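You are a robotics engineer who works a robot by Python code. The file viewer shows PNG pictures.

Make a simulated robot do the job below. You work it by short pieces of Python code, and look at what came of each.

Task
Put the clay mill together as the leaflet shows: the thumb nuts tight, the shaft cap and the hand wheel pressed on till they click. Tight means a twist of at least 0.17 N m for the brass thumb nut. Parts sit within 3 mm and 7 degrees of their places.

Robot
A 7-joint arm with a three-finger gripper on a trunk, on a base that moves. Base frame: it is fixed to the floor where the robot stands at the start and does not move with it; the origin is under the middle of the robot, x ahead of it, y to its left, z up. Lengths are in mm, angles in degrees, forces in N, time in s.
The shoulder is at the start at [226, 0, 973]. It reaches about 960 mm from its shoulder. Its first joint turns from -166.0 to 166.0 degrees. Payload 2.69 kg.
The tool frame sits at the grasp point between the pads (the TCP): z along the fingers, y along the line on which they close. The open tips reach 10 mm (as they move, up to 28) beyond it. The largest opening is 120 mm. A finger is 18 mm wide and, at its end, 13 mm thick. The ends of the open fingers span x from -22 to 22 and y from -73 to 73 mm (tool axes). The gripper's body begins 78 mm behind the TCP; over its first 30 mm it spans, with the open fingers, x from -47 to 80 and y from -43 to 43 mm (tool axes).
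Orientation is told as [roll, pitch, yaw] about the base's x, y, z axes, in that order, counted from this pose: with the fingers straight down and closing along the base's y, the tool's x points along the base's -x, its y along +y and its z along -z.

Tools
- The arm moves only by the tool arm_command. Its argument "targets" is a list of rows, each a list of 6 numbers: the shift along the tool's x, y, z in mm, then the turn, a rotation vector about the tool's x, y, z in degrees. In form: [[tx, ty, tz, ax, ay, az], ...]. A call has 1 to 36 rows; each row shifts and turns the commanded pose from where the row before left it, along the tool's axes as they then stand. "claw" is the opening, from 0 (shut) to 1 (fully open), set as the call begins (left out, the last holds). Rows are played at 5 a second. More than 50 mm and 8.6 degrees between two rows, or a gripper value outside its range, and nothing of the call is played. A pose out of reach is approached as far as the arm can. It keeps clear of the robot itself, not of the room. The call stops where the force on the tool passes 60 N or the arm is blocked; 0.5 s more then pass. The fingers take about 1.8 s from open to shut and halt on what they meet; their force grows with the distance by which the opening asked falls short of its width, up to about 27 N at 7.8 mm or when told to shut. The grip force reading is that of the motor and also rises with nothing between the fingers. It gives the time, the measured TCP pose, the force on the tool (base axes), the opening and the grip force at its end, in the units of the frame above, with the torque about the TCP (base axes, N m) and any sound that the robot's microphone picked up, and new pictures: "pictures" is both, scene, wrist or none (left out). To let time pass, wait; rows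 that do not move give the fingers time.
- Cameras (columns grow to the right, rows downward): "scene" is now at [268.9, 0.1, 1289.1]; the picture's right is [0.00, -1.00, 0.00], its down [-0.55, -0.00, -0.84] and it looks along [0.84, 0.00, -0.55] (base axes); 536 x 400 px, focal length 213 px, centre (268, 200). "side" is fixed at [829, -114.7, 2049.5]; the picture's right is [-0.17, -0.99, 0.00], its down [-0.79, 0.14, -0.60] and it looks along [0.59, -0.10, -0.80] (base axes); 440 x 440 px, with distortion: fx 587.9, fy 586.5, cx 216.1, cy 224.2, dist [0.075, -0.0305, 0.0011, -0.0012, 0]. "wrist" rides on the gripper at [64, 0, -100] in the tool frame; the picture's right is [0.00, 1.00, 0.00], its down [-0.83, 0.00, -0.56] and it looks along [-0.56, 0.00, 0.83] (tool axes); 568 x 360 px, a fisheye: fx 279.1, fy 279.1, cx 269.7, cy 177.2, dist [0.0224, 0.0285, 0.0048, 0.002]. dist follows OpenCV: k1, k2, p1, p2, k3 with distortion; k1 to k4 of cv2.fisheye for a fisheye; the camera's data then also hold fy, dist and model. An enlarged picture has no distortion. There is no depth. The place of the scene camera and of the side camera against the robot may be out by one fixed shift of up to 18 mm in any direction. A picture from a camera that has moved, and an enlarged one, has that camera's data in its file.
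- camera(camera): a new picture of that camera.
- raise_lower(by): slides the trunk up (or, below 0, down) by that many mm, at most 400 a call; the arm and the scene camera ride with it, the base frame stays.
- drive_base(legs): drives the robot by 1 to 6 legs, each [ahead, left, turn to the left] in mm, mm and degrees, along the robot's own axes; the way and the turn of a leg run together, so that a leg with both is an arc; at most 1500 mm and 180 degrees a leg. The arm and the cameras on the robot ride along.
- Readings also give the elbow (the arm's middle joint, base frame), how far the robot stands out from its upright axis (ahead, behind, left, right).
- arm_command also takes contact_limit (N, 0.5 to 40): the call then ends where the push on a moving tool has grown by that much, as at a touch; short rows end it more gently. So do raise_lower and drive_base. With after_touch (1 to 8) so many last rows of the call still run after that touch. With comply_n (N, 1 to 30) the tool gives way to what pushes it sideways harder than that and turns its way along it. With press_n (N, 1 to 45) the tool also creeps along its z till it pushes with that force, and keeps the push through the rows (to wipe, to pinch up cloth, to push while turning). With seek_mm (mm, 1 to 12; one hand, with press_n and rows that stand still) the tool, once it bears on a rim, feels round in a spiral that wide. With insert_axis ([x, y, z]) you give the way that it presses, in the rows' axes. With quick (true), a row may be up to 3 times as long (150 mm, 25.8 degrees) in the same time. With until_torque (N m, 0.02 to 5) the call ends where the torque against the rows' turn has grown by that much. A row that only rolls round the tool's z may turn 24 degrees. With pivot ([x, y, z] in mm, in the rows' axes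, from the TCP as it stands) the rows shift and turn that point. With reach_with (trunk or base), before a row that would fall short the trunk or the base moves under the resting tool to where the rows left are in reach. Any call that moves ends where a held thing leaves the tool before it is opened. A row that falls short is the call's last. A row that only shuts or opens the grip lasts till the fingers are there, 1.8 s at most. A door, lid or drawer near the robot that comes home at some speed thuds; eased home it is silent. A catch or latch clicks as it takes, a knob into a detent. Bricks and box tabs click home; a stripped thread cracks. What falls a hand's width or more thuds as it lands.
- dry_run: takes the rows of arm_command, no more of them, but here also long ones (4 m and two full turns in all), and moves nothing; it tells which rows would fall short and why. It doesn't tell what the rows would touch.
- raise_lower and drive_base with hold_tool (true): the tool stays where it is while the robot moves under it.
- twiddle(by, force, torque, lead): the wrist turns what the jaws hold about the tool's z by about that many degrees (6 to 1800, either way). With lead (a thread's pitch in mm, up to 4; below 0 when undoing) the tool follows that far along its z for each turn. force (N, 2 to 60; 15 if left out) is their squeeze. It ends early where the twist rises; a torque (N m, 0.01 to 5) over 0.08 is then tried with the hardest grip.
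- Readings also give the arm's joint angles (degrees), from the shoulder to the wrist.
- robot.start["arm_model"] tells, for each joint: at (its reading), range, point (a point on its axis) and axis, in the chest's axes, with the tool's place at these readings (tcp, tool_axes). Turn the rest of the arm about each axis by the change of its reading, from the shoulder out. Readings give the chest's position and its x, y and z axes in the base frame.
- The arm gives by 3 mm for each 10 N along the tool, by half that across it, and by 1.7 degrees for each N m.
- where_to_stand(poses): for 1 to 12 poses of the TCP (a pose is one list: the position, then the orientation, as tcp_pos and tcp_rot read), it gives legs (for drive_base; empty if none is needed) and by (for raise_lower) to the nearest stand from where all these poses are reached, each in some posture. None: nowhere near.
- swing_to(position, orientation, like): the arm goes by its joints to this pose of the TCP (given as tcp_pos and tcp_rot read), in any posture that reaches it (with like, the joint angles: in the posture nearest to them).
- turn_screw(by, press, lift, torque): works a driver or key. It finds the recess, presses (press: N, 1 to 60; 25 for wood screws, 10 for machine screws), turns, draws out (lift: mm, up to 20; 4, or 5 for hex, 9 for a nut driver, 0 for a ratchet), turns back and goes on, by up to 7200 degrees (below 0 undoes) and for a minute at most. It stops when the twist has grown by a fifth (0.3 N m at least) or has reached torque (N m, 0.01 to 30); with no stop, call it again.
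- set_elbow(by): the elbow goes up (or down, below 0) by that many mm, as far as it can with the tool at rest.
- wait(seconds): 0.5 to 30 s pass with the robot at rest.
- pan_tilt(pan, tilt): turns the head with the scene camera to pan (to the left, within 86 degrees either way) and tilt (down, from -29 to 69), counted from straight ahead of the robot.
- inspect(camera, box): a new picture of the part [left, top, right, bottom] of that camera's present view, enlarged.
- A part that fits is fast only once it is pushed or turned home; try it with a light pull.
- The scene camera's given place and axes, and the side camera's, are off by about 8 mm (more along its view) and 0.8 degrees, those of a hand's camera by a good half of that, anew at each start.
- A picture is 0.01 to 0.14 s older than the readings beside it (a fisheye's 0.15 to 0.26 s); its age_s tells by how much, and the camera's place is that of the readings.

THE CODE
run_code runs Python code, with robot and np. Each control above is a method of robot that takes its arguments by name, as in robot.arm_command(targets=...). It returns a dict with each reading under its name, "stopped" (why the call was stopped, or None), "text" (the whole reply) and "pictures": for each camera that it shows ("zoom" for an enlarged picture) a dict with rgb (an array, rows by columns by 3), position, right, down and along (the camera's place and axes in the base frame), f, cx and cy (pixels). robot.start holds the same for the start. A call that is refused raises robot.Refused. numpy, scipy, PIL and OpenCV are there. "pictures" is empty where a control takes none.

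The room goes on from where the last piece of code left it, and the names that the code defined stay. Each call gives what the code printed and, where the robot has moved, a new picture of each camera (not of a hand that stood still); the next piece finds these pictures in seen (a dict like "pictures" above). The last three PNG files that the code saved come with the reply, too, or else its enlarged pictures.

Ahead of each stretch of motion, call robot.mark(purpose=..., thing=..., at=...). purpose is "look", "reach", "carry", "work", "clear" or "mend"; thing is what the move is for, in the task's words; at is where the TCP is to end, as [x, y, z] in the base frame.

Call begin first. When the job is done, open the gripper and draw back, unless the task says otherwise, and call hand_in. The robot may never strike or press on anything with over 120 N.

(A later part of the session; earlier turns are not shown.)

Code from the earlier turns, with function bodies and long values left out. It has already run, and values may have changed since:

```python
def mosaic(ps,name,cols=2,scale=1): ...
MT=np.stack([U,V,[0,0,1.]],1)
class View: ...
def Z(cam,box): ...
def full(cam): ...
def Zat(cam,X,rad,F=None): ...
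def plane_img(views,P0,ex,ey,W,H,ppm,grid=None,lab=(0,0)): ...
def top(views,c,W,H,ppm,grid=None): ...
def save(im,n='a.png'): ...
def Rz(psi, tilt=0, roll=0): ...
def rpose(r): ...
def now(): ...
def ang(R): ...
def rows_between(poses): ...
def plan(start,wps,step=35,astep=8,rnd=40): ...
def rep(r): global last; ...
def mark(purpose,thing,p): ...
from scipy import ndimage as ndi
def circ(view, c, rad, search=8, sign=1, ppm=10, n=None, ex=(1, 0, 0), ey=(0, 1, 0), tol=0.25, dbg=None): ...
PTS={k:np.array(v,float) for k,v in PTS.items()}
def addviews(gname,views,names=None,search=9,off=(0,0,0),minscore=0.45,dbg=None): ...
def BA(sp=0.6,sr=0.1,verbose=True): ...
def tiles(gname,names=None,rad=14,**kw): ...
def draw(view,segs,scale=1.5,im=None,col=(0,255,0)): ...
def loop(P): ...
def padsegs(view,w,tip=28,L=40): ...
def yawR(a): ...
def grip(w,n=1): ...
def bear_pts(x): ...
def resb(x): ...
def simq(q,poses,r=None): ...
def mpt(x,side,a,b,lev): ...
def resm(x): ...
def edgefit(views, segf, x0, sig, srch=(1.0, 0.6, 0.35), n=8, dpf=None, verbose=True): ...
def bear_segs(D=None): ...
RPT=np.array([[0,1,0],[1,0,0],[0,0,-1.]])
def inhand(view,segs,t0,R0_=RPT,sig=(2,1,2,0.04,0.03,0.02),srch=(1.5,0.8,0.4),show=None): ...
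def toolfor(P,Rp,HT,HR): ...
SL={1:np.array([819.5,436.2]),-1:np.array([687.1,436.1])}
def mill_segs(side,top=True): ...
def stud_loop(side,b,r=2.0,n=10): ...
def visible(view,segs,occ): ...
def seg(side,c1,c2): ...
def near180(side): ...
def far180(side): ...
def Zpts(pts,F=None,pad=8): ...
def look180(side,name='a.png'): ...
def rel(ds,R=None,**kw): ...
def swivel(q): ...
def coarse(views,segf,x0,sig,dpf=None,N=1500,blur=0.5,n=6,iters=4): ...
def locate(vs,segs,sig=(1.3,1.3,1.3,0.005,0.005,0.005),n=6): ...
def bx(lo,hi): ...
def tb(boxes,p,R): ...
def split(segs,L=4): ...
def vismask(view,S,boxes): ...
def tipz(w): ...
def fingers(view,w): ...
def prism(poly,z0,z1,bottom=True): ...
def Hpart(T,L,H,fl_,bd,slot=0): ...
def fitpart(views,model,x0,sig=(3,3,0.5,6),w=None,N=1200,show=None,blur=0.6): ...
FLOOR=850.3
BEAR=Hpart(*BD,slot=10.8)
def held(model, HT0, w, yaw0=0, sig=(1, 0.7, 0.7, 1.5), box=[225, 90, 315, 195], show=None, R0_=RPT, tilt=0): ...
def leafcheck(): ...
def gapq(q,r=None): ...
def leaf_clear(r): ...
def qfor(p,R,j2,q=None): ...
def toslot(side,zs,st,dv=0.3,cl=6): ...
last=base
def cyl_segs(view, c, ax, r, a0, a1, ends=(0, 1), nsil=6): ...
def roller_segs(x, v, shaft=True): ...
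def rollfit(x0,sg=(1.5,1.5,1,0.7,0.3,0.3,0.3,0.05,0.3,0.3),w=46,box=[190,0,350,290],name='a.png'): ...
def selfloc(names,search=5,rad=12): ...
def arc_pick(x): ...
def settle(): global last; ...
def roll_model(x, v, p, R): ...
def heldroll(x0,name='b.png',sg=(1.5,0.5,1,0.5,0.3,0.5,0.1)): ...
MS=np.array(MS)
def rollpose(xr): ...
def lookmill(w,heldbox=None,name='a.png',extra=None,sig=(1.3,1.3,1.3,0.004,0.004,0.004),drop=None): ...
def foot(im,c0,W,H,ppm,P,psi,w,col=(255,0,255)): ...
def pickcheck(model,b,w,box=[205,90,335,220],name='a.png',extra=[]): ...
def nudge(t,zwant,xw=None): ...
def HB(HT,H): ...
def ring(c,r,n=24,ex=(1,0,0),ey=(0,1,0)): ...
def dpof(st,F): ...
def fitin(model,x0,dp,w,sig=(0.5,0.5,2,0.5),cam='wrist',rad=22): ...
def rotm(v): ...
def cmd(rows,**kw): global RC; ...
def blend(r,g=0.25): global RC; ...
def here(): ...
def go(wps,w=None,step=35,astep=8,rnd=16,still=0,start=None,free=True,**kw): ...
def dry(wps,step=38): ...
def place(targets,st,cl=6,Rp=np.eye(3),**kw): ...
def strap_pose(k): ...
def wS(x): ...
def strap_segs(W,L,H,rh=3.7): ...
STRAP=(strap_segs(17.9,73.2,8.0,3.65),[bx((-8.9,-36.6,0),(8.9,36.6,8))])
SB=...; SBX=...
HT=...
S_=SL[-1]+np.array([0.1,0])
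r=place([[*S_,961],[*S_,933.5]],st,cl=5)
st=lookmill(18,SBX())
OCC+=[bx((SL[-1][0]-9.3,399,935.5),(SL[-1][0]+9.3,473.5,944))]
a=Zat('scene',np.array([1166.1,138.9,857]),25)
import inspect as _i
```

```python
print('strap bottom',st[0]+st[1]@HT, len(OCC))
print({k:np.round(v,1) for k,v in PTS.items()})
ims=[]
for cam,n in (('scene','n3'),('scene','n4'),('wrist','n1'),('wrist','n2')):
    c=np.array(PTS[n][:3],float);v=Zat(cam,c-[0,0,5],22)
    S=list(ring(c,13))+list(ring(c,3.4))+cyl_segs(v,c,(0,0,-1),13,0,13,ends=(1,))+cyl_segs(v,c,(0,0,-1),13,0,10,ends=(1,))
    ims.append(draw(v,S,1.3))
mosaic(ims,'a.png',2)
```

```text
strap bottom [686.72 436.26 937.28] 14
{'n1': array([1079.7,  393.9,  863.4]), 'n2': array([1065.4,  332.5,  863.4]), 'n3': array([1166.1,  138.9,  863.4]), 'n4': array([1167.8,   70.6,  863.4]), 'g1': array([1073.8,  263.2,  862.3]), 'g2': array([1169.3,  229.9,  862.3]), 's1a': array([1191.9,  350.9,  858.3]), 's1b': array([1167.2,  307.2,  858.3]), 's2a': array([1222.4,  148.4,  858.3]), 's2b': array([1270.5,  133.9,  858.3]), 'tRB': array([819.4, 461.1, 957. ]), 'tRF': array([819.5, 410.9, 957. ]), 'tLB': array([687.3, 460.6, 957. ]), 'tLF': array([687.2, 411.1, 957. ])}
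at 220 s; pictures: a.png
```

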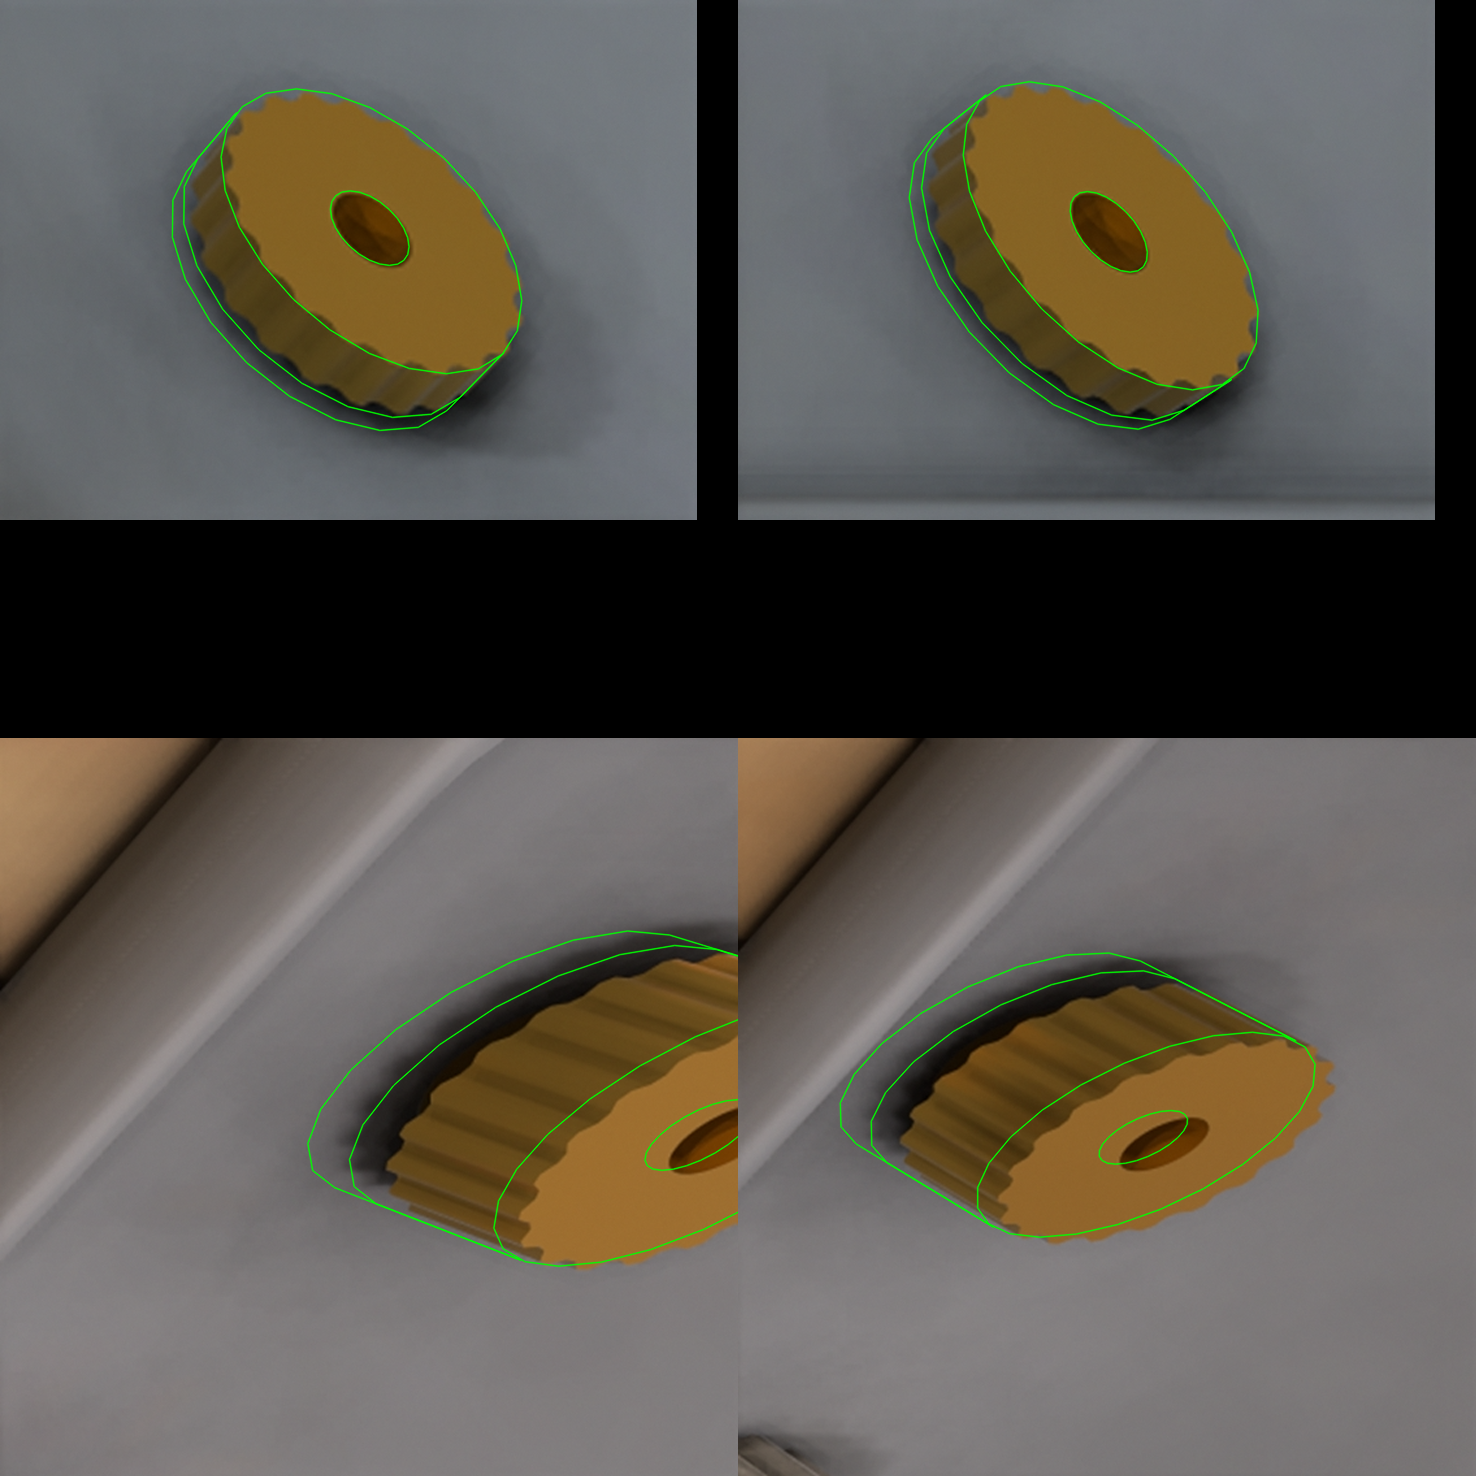

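```python
out=[]
for n in ('n3','n4'):
    c=np.array(PTS[n],float);v=Zat('scene',c,17)
    o=circ(v,c,3.4,2);print(o);c=o[0]
    im=plane_img(v,c,(1,0,0),(0,1,0),34,34,20);out.append(im)
    g=im.astype(float);m=g[...,0]-g[...,2]+g[...,0]
    A=np.radians(np.arange(0,360,0.5));rs=np.arange(11,14.5,0.02)
    pr=ndi.map_coordinates(m,[340-20*np.sin(A)[:,None]*rs,340+20*np.cos(A)[:,None]*rs],order=1)
    e=rs[np.gradient(ndi.gaussian_filter1d(pr,3,axis=1),axis=1).argmin(1)]
    sp=np.fft.rfft(e-e.mean())/len(e)*2;k=np.argsort(-abs(sp))[:6];print(e.mean(),np.percentile(e,[3,97]),k,abs(sp[k]).round(2),np.degrees(np.angle(sp[k])).round())
mosaic(out,'a.png',2)
print(BEAR[0].shape,BEAR[1]); print(RPT)
```

```text
(array([1166.17,  138.76,  863.41]), np.float64(3.390950641494288), np.float64(0.8726092767219769), np.float64(0.020711587030215722))
12.559611111111078 [12.08 13.02] [20  3  1  2  4  5] [0.39 0.08 0.08 0.07 0.07 0.07] [  75. -120.   88.  161.  -48.   44.]
(array([1167.94,   70.51,  863.42]), np.float64(3.3894502616858917), np.float64(0.8850063686748351), np.float64(0.01799442173317663))
12.58944444444441 [12.12 13.64] [20  1  2  3  4  5] [0.36 0.15 0.14 0.13 0.12 0.11] [-123.   95. -179.  -88.    3.   98.]
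(88, 2, 3) [(array([ 0.  ,  7.62, 11.25]), array([[1., 0., 0.],
       [0., 1., 0.],
       [0., 0., 1.]]), array([ 9.42,  2.22, 11.25])), (array([ 7.99, 11.85, 11.25]), array([[1., 0., 0.],
       [0., 1., 0.],
       [0., 0., 1.]]), array([ 1.43,  2.  , 11.25])), (array([-7.99, 11.85, 11.25]), array([[1., 0., 0.],
       [0., 1., 0.],
       [0., 0., 1.]]), array([ 1.43,  2.  , 11.25])), (array([ 0.  , -7.62, 11.25]), array([[1., 0., 0.],
       [0., 1., 0.],
       [0., 0., 1.]]), array([ 9.42,  2.22, 11.25])), (array([  7.99, -11.85,  11.25]), array([[1., 0., 0.],
       [0., 1., 0.],
       [0., 0., 1.]]), array([ 1.43,  2.  , 11.25])), (array([ -7.99, -11.85,  11.25]), array([[1., 0., 0.],
       [0., 1., 0.],
       [0., 0., 1.]]), array([ 1.43,  2.  , 11.25])), (array([0., 0., 5.]), array([[1., 0., 0.],
       [0., 1., 0.],
       [0., 0., 1.]]), array([9.42, 9.85, 5.  ]))]
[[ 0.  1.  0.]
 [ 1.  0.  0.]
 [ 0.  0. -1.]]
at 220 s; pictures: a.png
```

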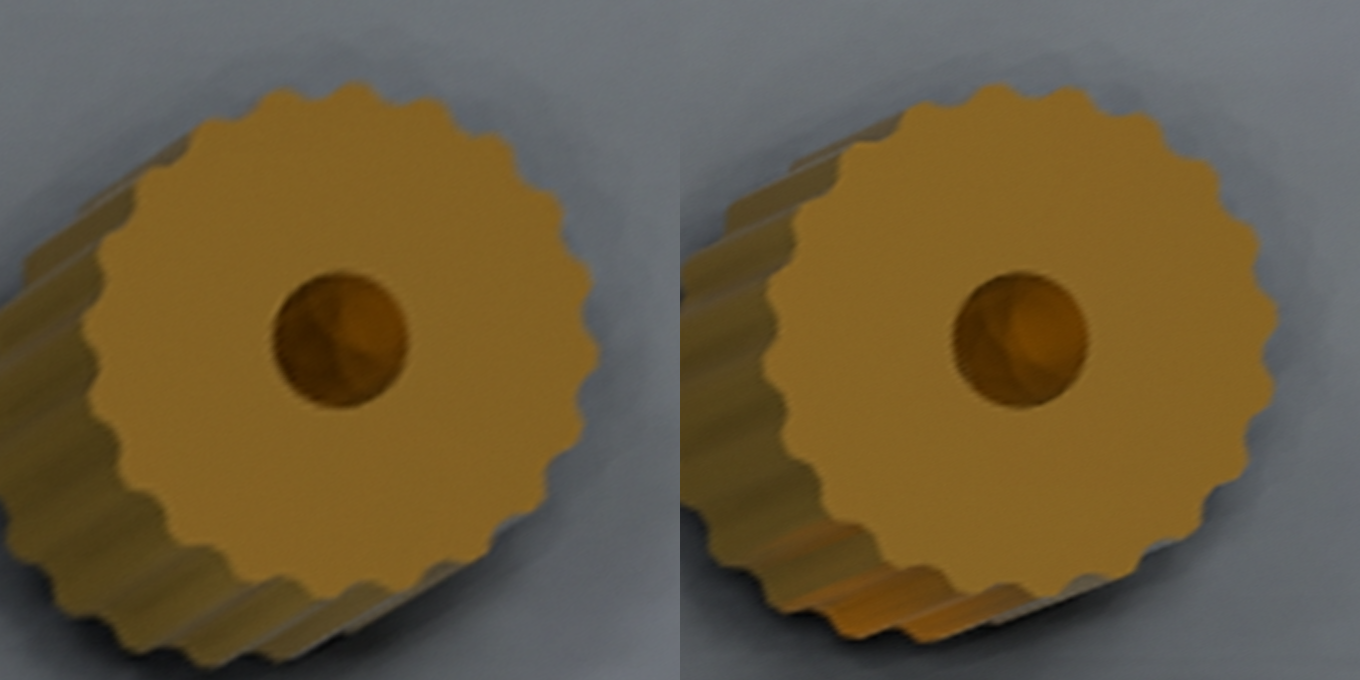

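```python
A_=np.radians(np.arange(0,360,4.5))
NUT=(np.array(list(loop([((12.55+0.42*np.cos(20*a))*np.cos(a),(12.55+0.42*np.cos(20*a))*np.sin(a),13.1) for a in A_]))+list(ring((0,0,13.1),3.4,20))),[])
mark('clear','strap',[687,436,1006])
grip(28)
p,_=here()
go([([p[0],p[1],1004],Rz(180))],step=30)
mark('reach','thumb nut',[1079.7,393.9,883.5])
go([([960,425,1004],Rz(180)),([1079.7,393.9,930],Rz(180)),([1079.7,393.9,903],Rz(180))],w=40,rnd=25)
settle()
v=Zat('wrist',PTS['n1'],20);sh=[]
x=fitpart([v],NUT,[*PTS['n1'][:2],FLOOR,0],sig=(2,2,1.5,9),w=40,show=sh,blur=0.3);st=v.tool();print(st[1].T@(x[:3]-st[0]))
print(selfloc(['n1','n2','g1','g2','n3','n4']))
mosaic(sh,'a.png',1,2)
```

```text
t220 cam [687.34 436.84 972.29] [179.71  -0.35   0.09] tcp-cam [-1.47  0.18 -0.09] F [ 0.11 -0.17 -0.7 ] T [ 0.04 -0.01  0.03] w 27.7 g 0.0
    q [25.7, 115.5, -94.6, 79.7, -63.9, 90.4, 53.1] elbow [ 953.  197. 1192.] leaf 27 trunk -1.0 stop: None ['mean force: [-0.08, -0.02, -0.28]', "joints allow a turn about the tool's z of: [120.0, -230.0]"]
t221 cam [ 687.02  434.4  1003.48] [179.66  -0.34   0.15] tcp-cam [-1.63  1.35  1.52] F [-0.86  0.39 -1.4 ] T [ 0.    0.01 -0.02] w 27.7 g 0.0
    q [25.2, 113.0, -87.2, 77.0, -67.9, 97.6, 54.0] elbow [ 955.  202. 1180.] leaf 20 trunk -1.0 stop: None ["joints allow a turn about the tool's z of: [120.0, -230.0]"]
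    aim error [-0.39 -1.86 -0.31] cmd [179.95  -0.05   0.03]
t225 cam [1079.53  394.95  902.27] [179.67  -0.33   0.05] tcp-cam [-2.65 -0.43  0.43] F [0.31 0.8  0.1 ] T [-0.   -0.01  0.  ] w 39.4 g 0.1
    q [69.4, 102.5, -88.1, 87.6, -77.4, 92.6, 18.9] elbow [1164.   43. 1116.] leaf 144 trunk -1.0 stop: None ["joints allow a turn about the tool's z of: [160.0, -190.0]"]
    aim error [-1.04  0.64 -1.06] cmd [179.95  -0.05   0.02]
edgefit n299 med 0.03 inl 0.99
[1079.51  393.92  849.94   -0.1 ]
[-0.75  0.01 52.33]
['n2', 'g1'] dp [ 0.02 -0.65 -0.34] [ 0.05  0.01 -0.12] res 0.3
[ 0.02 -0.65 -0.34  0.    0.   -0.  ]
at 225 s; pictures: scene, wrist, side, a.png
```

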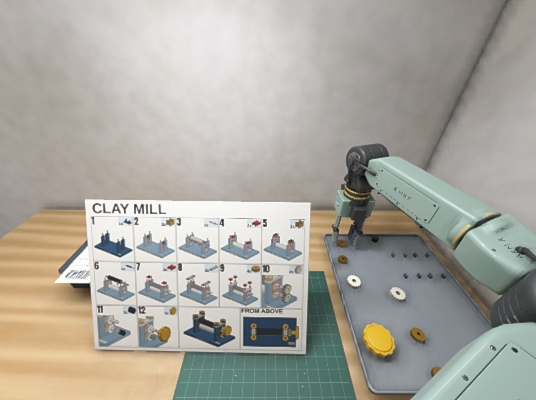

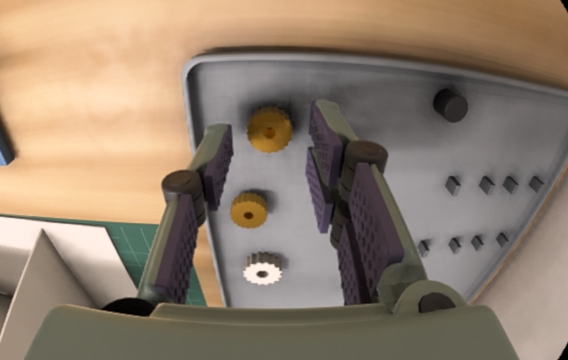

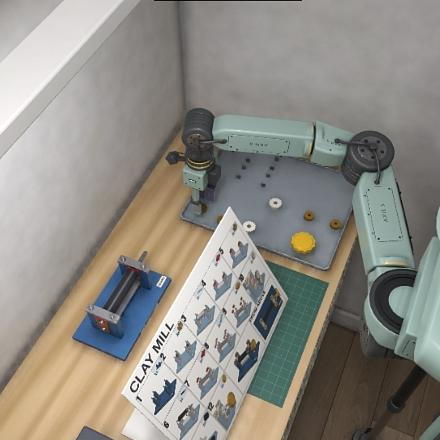

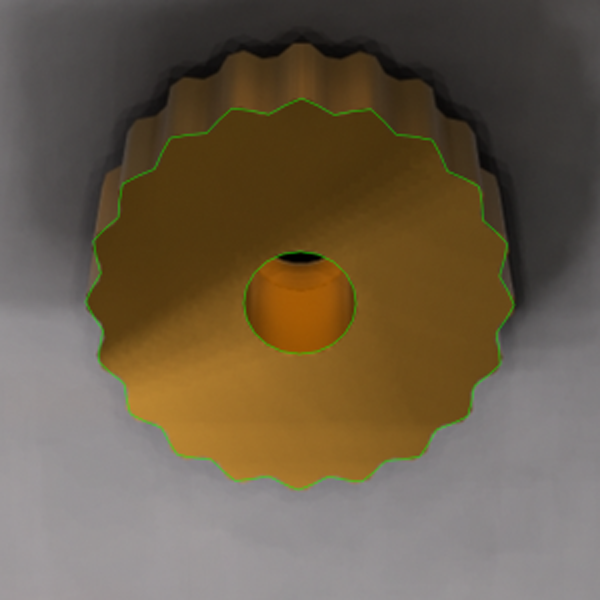

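```python
CAPV=[Zat(c,[1184,410,859],22) for c in ('wrist','scene','side')]
GV=[Zat(c,PTS['g1'],24) for c in ('wrist','scene')]+[Zat('scene',PTS['g2'],24)]
WV=[Zat(c,[1073,123.5,868],42) for c in ('scene','side')]
t=st[1].T@(x[:3]-st[0])
r=cmd([[t[0],t[1],t[2]-33.4-8,0,0,0],[0,0,8,0,0,0]],contact_limit=4);rep(r)
settle()
t=pickcheck(NUT,[*x[:2],0,x[3]],40)
mosaic([v.rgb for v in CAPV+GV+WV],'b.png',3)
```

```text
t226 cam [1078.73  393.33  884.63] [179.63  -0.29   0.01] tcp-cam [-1.21  1.5   0.67] F [-0.36  0.   -0.1 ] T [-0.02 -0.01 -0.02] w 39.4 g 0.0
    q [69.6, 101.2, -89.3, 88.6, -78.6, 91.1, 19.3] elbow [1163.   43. 1109.] leaf 142 trunk -1.0 stop: None ["joints allow a turn about the tool's z of: [160.0, -190.0]"]
edgefit n299 med 0.04 inl 0.98
[1079.05  393.26  851.08   -0.08]
part in tool [ 0.2   0.3  33.99] yaw err 0.45748792852828046
at 227 s; pictures: scene, wrist, side, a.png, b.png
```

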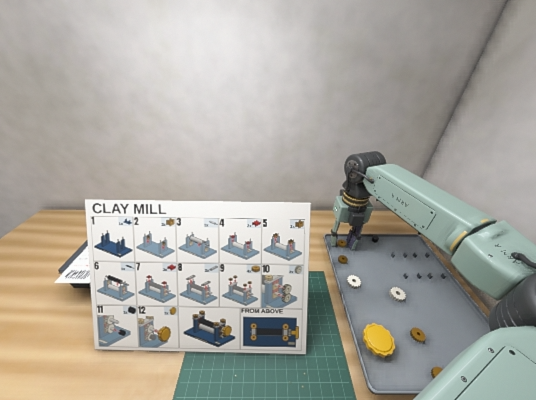

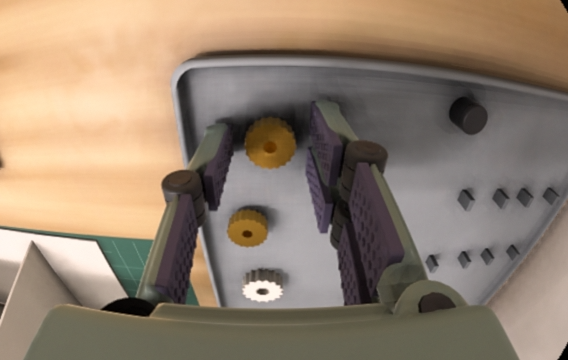

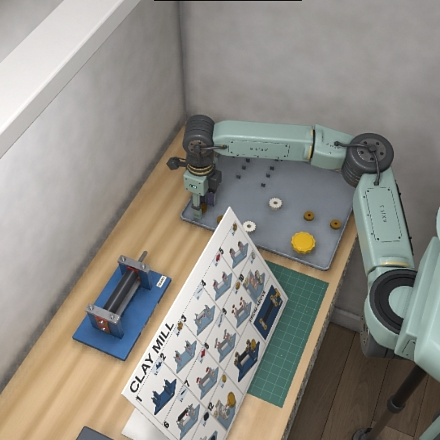

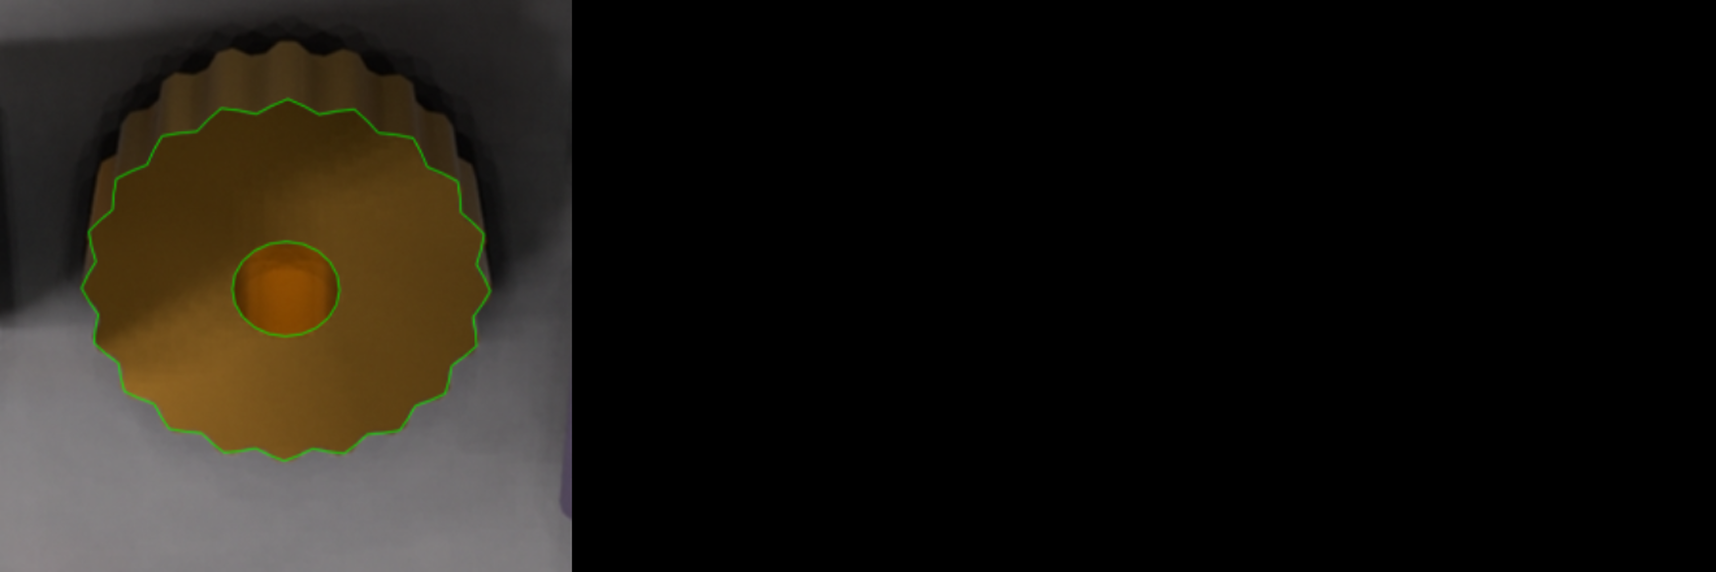

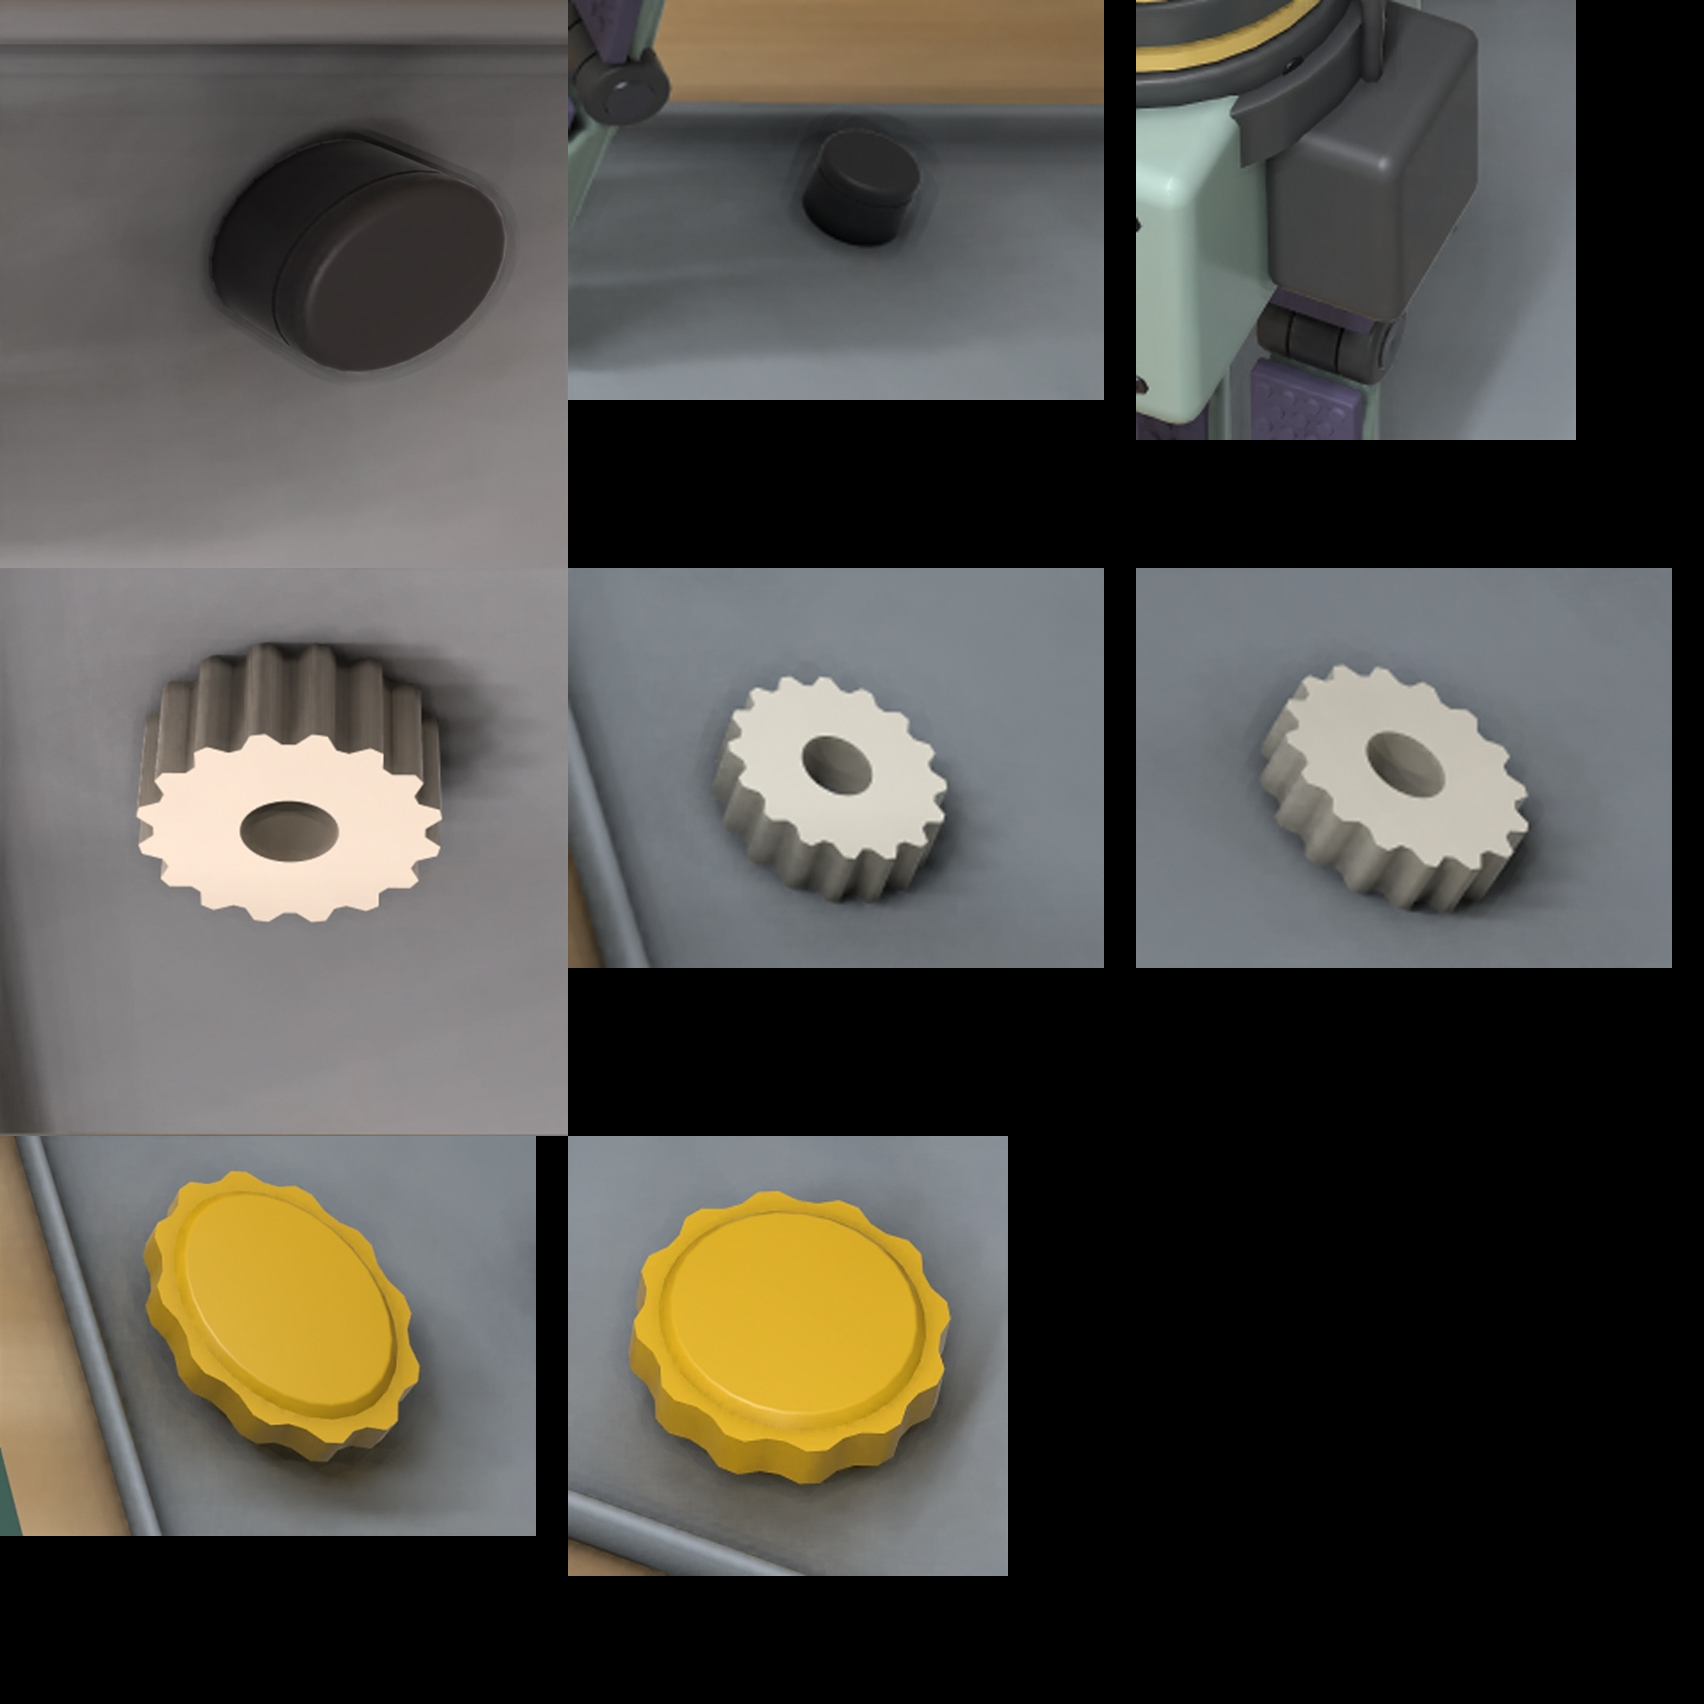

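```python
CAPV.append(Zat('wrist',[1186,412,859],22))
grip(18)
STUD={'RB':np.array([819.45,461.15]),'RF':np.array([819.5,411.1]),'LB':np.array([687.15,460.9]),'LF':np.array([687.15,411.1])}
S_=STUD['RB']
mark('carry','thumb nut',[*S_,988])
p,_=here()
go([([p[0],p[1],925],Rz(180)),([1010,420,1006],Rz(180)),([*S_,1006],Rz(180))],rnd=30)
settle()
sh=[];HT,HR=held(NUT,[0,0,34],25,0,sig=(1,0.7,1,9),box=[230,105,310,180],show=sh,tilt=1.5)
NB=lambda:[bx(HT+[-13,-13,-13],HT+[13,13,0])]
st=lookmill(25,NB())
print('nut bottom',st[0]+st[1]@HT,'axis',st[1]@HR[:,2])
mosaic(sh,'b.png',1)
```

```text
t228 cam [1078.35  393.04  886.05] [179.66   0.23   0.11] tcp-cam [-0.94  1.59 -0.35] F [ 0.5  -0.39  2.6 ] T [0.02 0.   0.03] w 23.2 g 15.4
    q [70.0, 101.2, -89.1, 89.2, -78.8, 90.6, 19.5] elbow [1165.   45. 1108.] leaf 141 trunk -1.0 stop: None ['mean force: [-0.06, -0.01, 0.57]', "joints allow a turn about the tool's z of: [160.0, -190.0]"]
t230 cam [ 820.26  462.18 1006.55] [179.75   0.22   0.05] tcp-cam [ 0.16 -1.15  0.35] F [-0.19 -0.97 -1.  ] T [ 0.03  0.02 -0.01] w 23.2 g 16.0
    q [38.2, 111.8, -85.6, 76.2, -69.8, 98.9, 40.6] elbow [1023.  170. 1175.] leaf 53 trunk -1.0 stop: None ["joints allow a turn about the tool's z of: [130.0, -210.0]"]
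    aim error [1.34 0.25 0.18] cmd [179.96   0.08   0.01]
edgefit n285 med 0.04 inl 1.00
held [ 0.61  0.49 33.83] [-2.41 -0.34 -0.12]
edgefit n194 med 0.07 inl 0.96
dp [ 0.   -0.39 -0.9 ] [ 0.07  0.06 -0.16]
nut bottom [820.36 462.62 971.53] axis [-0. -0.  1.]
at 231 s; pictures: scene, wrist, side, a.png, b.png
```

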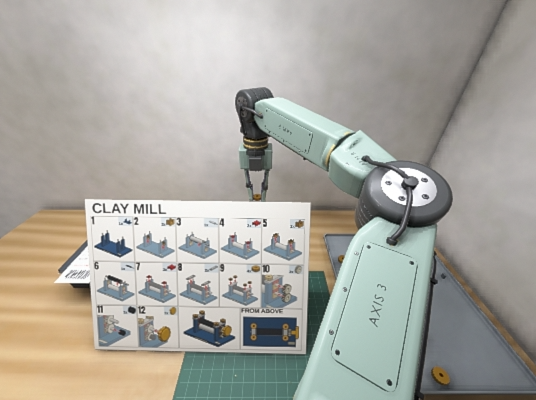

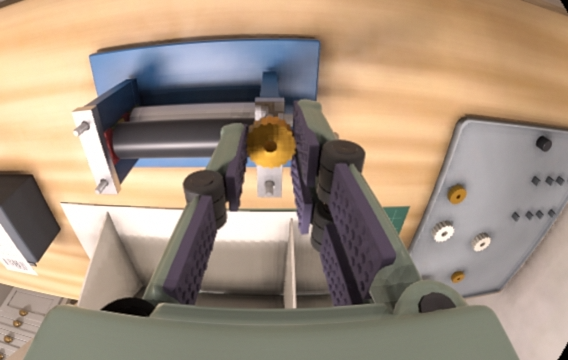

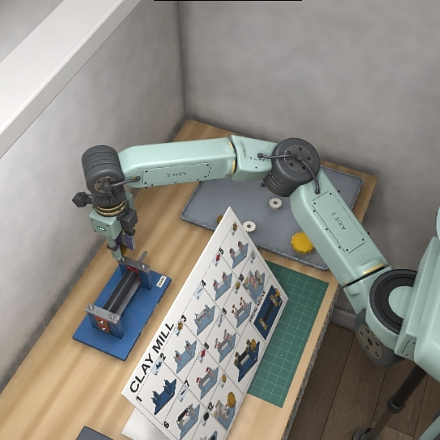

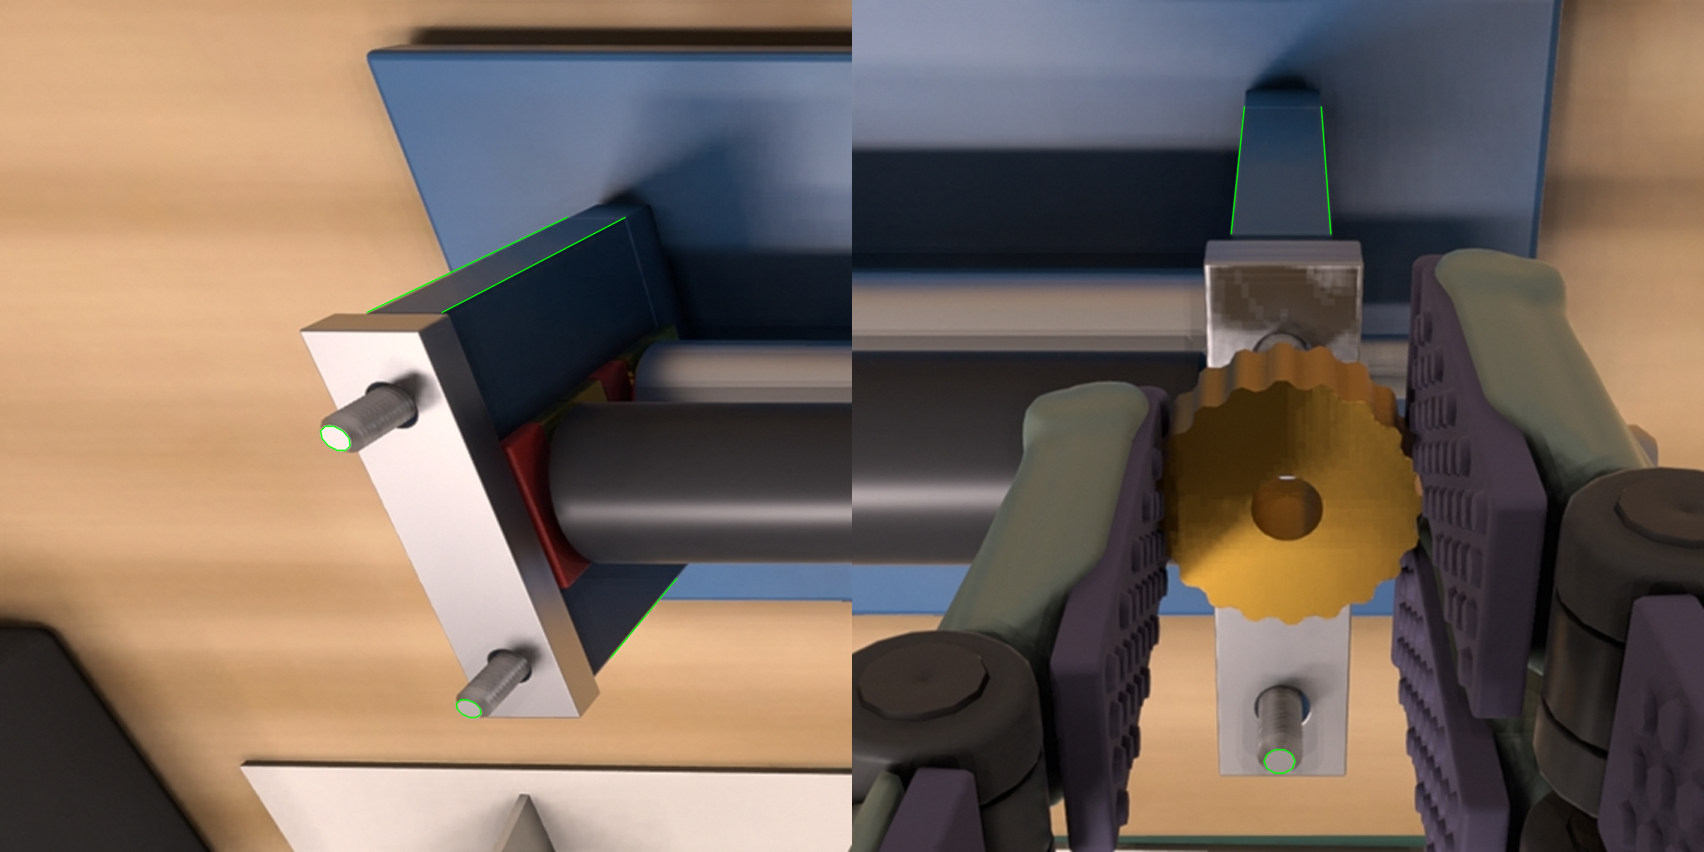

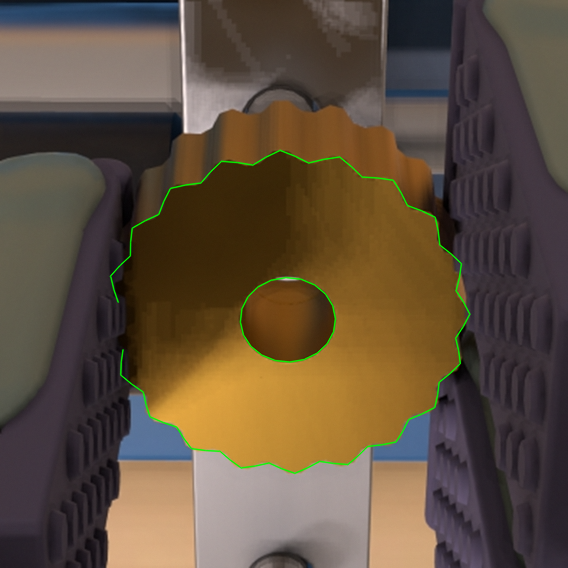

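```python
HR=RPT.copy()
r=place([[*S_,961],[*S_,957],[*S_,953],[*S_,949],[*S_,945]],st,cl=3)
settle(); st=lookmill(25,NB())
sh=[];HT2,HR2=held(NUT,HT,25,-2.4,sig=(1,0.7,1,4),box=[230,105,310,180],show=sh,tilt=1.5)
print('nut bottom',st[0]+st[1]@HT2, MT.T@np.array(last['contact_force']))
mosaic(sh,'b.png',1)
```

```text
t233 cam [819.66 460.06 982.46] [180.13  -0.23   0.04] tcp-cam [-1.07  0.11  1.74] F [ 0.17  0.11 -2.3 ] T [0.01 0.01 0.04] w 23.2 g 15.6
    q [38.8, 110.2, -86.7, 78.2, -70.6, 97.1, 41.9] elbow [1027.  174. 1163.] leaf 44 trunk -1.0 stop: stopped in row 5: the force on the tool changed by as much as was asked; the commanded pose now lies on the row's line, as far along as the tool got ["joints allow a turn about the tool's z of: [130.0, -210.0]", "stopped in row 5: the force on the tool changed by as much as was asked; the commanded pose now lies on the row's line, as far along as the tool got"]
edgefit n194 med 0.08 inl 0.92
dp [ 0.28  0.59 -0.72] [ 0.01  0.2  -0.28]
edgefit n272 med 0.04 inl 1.00
held [ 0.68  0.46 33.91] [-2.66 -0.14  0.37]
nut bottom [819.59 461.23 947.83] [-2.33 -0.11 -1.6 ]
at 233 s; pictures: scene, wrist, side, a.png, b.png
```

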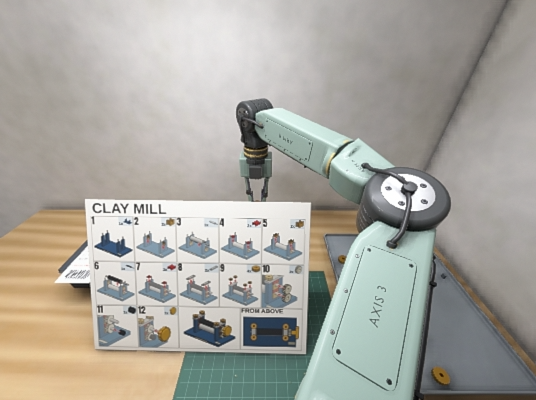

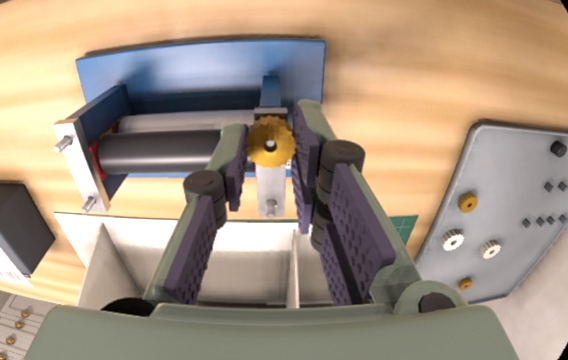

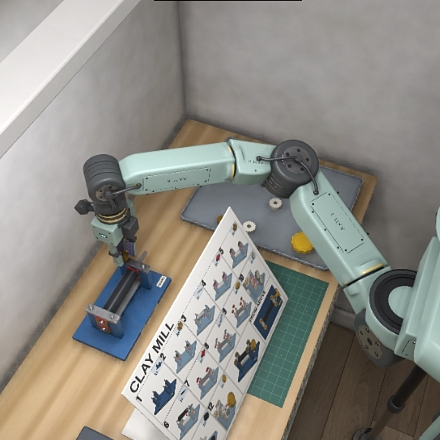

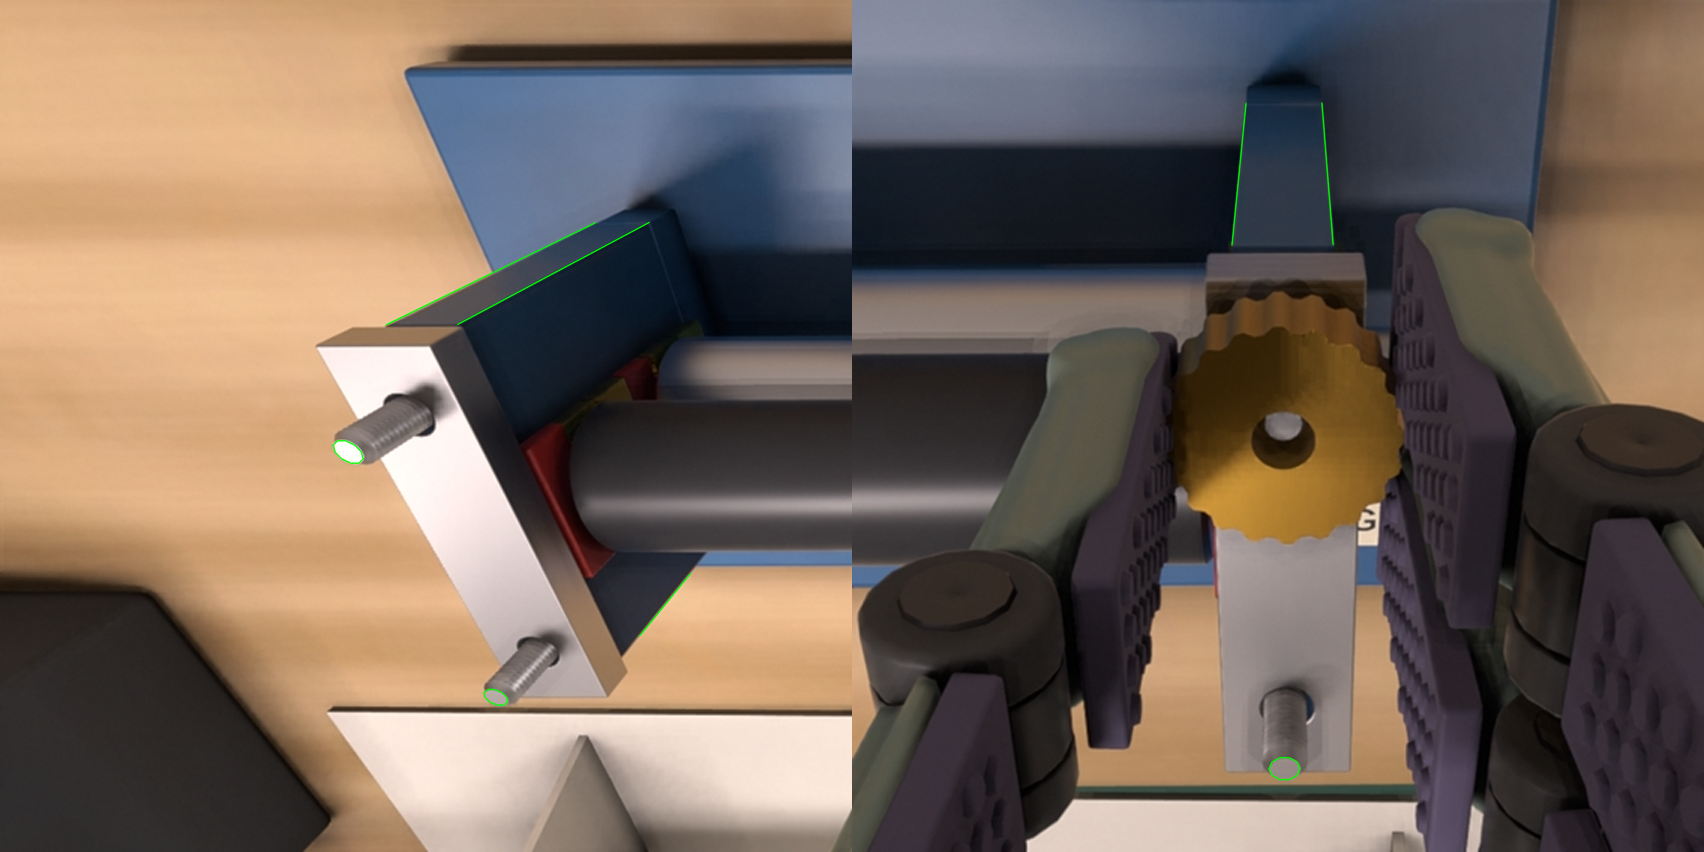

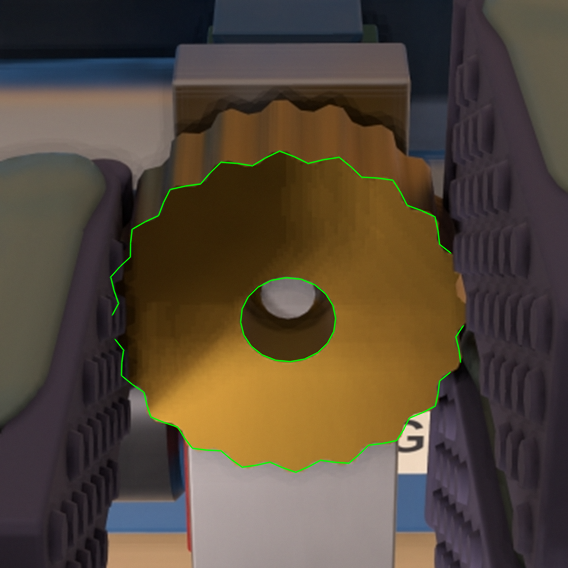

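```python
mark('work','thumb nut',[*S_,979])
r=robot.twiddle(by=1440,force=15,torque=0.24,lead=1.0);print(r['text']);rep(r)
RC=None;settle();blend(last)
```

```text
time_s: 300.1
tcp_pos: [1569.5, -16.4, 986.0]
tcp_rot: [0.1, -0.2, 125.9]
contact_force: [0.9, 0.3, -0.2]
mean force: [-0.01, 0.05, 0.0]
wrist_torque: [0.0, 0.04, 0.0]
width: 35.8
grip_force: 0.1
joint angles: [37.9, 121.4, -100.5, 77.8, -57.0, 87.5, 146.7]
elbow: [1558.5, -378.8, 1219.8]
trunk travel left (down, up): [-614.0, -1.0]
robot x, y, heading: [1147.6, -700.5, 56.5]
stands out: [851.0, 306.0, 306.0, 306.0]
chest position: [1219.4, -592.3, 1036.1]
chest axes: [[0.5511, 0.8344, 0.0], [-0.8344, 0.5511, 0.0], [0.0, 0.0, 1.0]]
head pan, tilt: [0.0, 34.9]
fingers rolled: 1190.0
strokes: 8
t300 cam [820.15 460.62 984.72] [290.04   0.03   0.2 ] tcp-cam [-0.81  0.41  1.28] F [ 0.58  0.75 -0.2 ] T [-0.02  0.03  0.  ] w 35.8 g 0.1
    q [37.9, 121.4, -100.5, 77.8, -57.0, 87.5, 146.7] elbow [1011.  153. 1220.] leaf 76 trunk -1.0 stop: None ['mean force: [-0.01, 0.05, 0.0]', 'fingers rolled: 1190.0', 'strokes: 8']
at 301 s; pictures: scene, wrist, side
```

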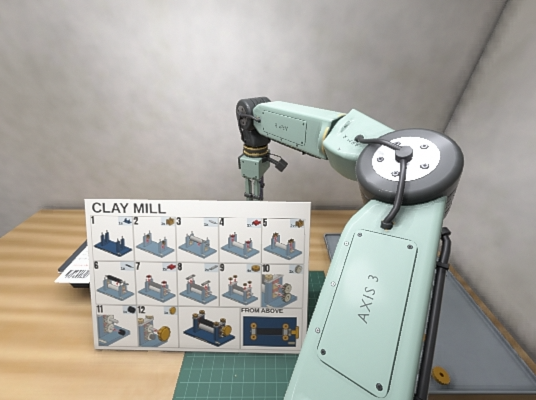

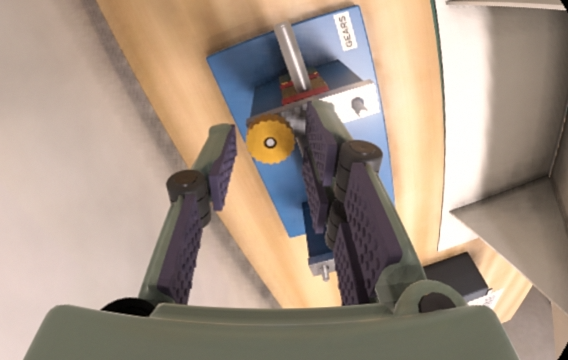

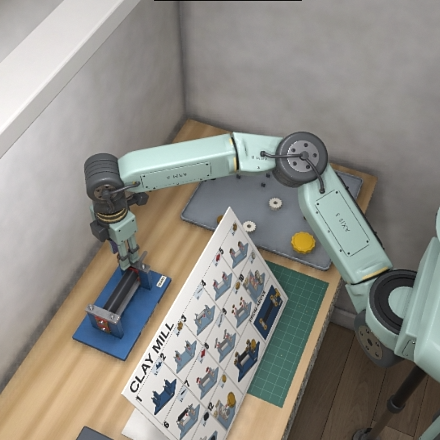

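```python
print({k:v for k,v in r.items() if k not in('text','pictures')})
v=Z('wrist',[225,100,315,185]);sh=[]
x=fitpart([v],NUT,[*S_,945,0],sig=(2,2,2,9),w=36,show=sh,blur=0.3);print('in tool',v.tool()[1].T@(x[:3]-v.tool()[0]))
o=circ(v,np.r_[S_,957],2,3,sign=-1);print(o)
s=Zat('side',[819.5,436,940],45)
mosaic([v.rgb,draw(s,MS,1.3),sh[0]],'a.png',3)
```

```text
{'stopped': None, 'time_s': 300.1, 'tcp_pos': [1569.5, -16.4, 986.0], 'tcp_rot': [0.1, -0.2, 125.9], 'contact_force': [0.9, 0.3, -0.2], 'mean force': [-0.01, 0.05, 0.0], 'wrist_torque': [0.0, 0.04, 0.0], 'width': 35.8, 'grip_force': 0.1, 'joint angles': [37.9, 121.4, -100.5, 77.8, -57.0, 87.5, 146.7], 'elbow': [1558.5, -378.8, 1219.8], 'trunk travel left (down, up)': [-614.0, -1.0], 'robot x, y, heading': [1147.6, -700.5, 56.5], 'stands out': [851.0, 306.0, 306.0, 306.0], 'chest position': [1219.4, -592.3, 1036.1], 'chest axes': [[0.5511, 0.8344, 0.0], [-0.8344, 0.5511, 0.0], [0.0, 0.0, 1.0]], 'head pan, tilt': [0.0, 34.9], 'fingers rolled': 1190.0, 'strokes': 8}
edgefit n299 med 0.03 inl 0.99
[819.45 460.5  944.57  -0.13]
in tool [-0.47  0.33 40.15]
(array([819.44, 460.5 , 957.  ]), np.float64(1.9989614927096073), np.float64(0.811181294373897), np.float64(0.017240340663750176))
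at 301 s; pictures: a.png
```

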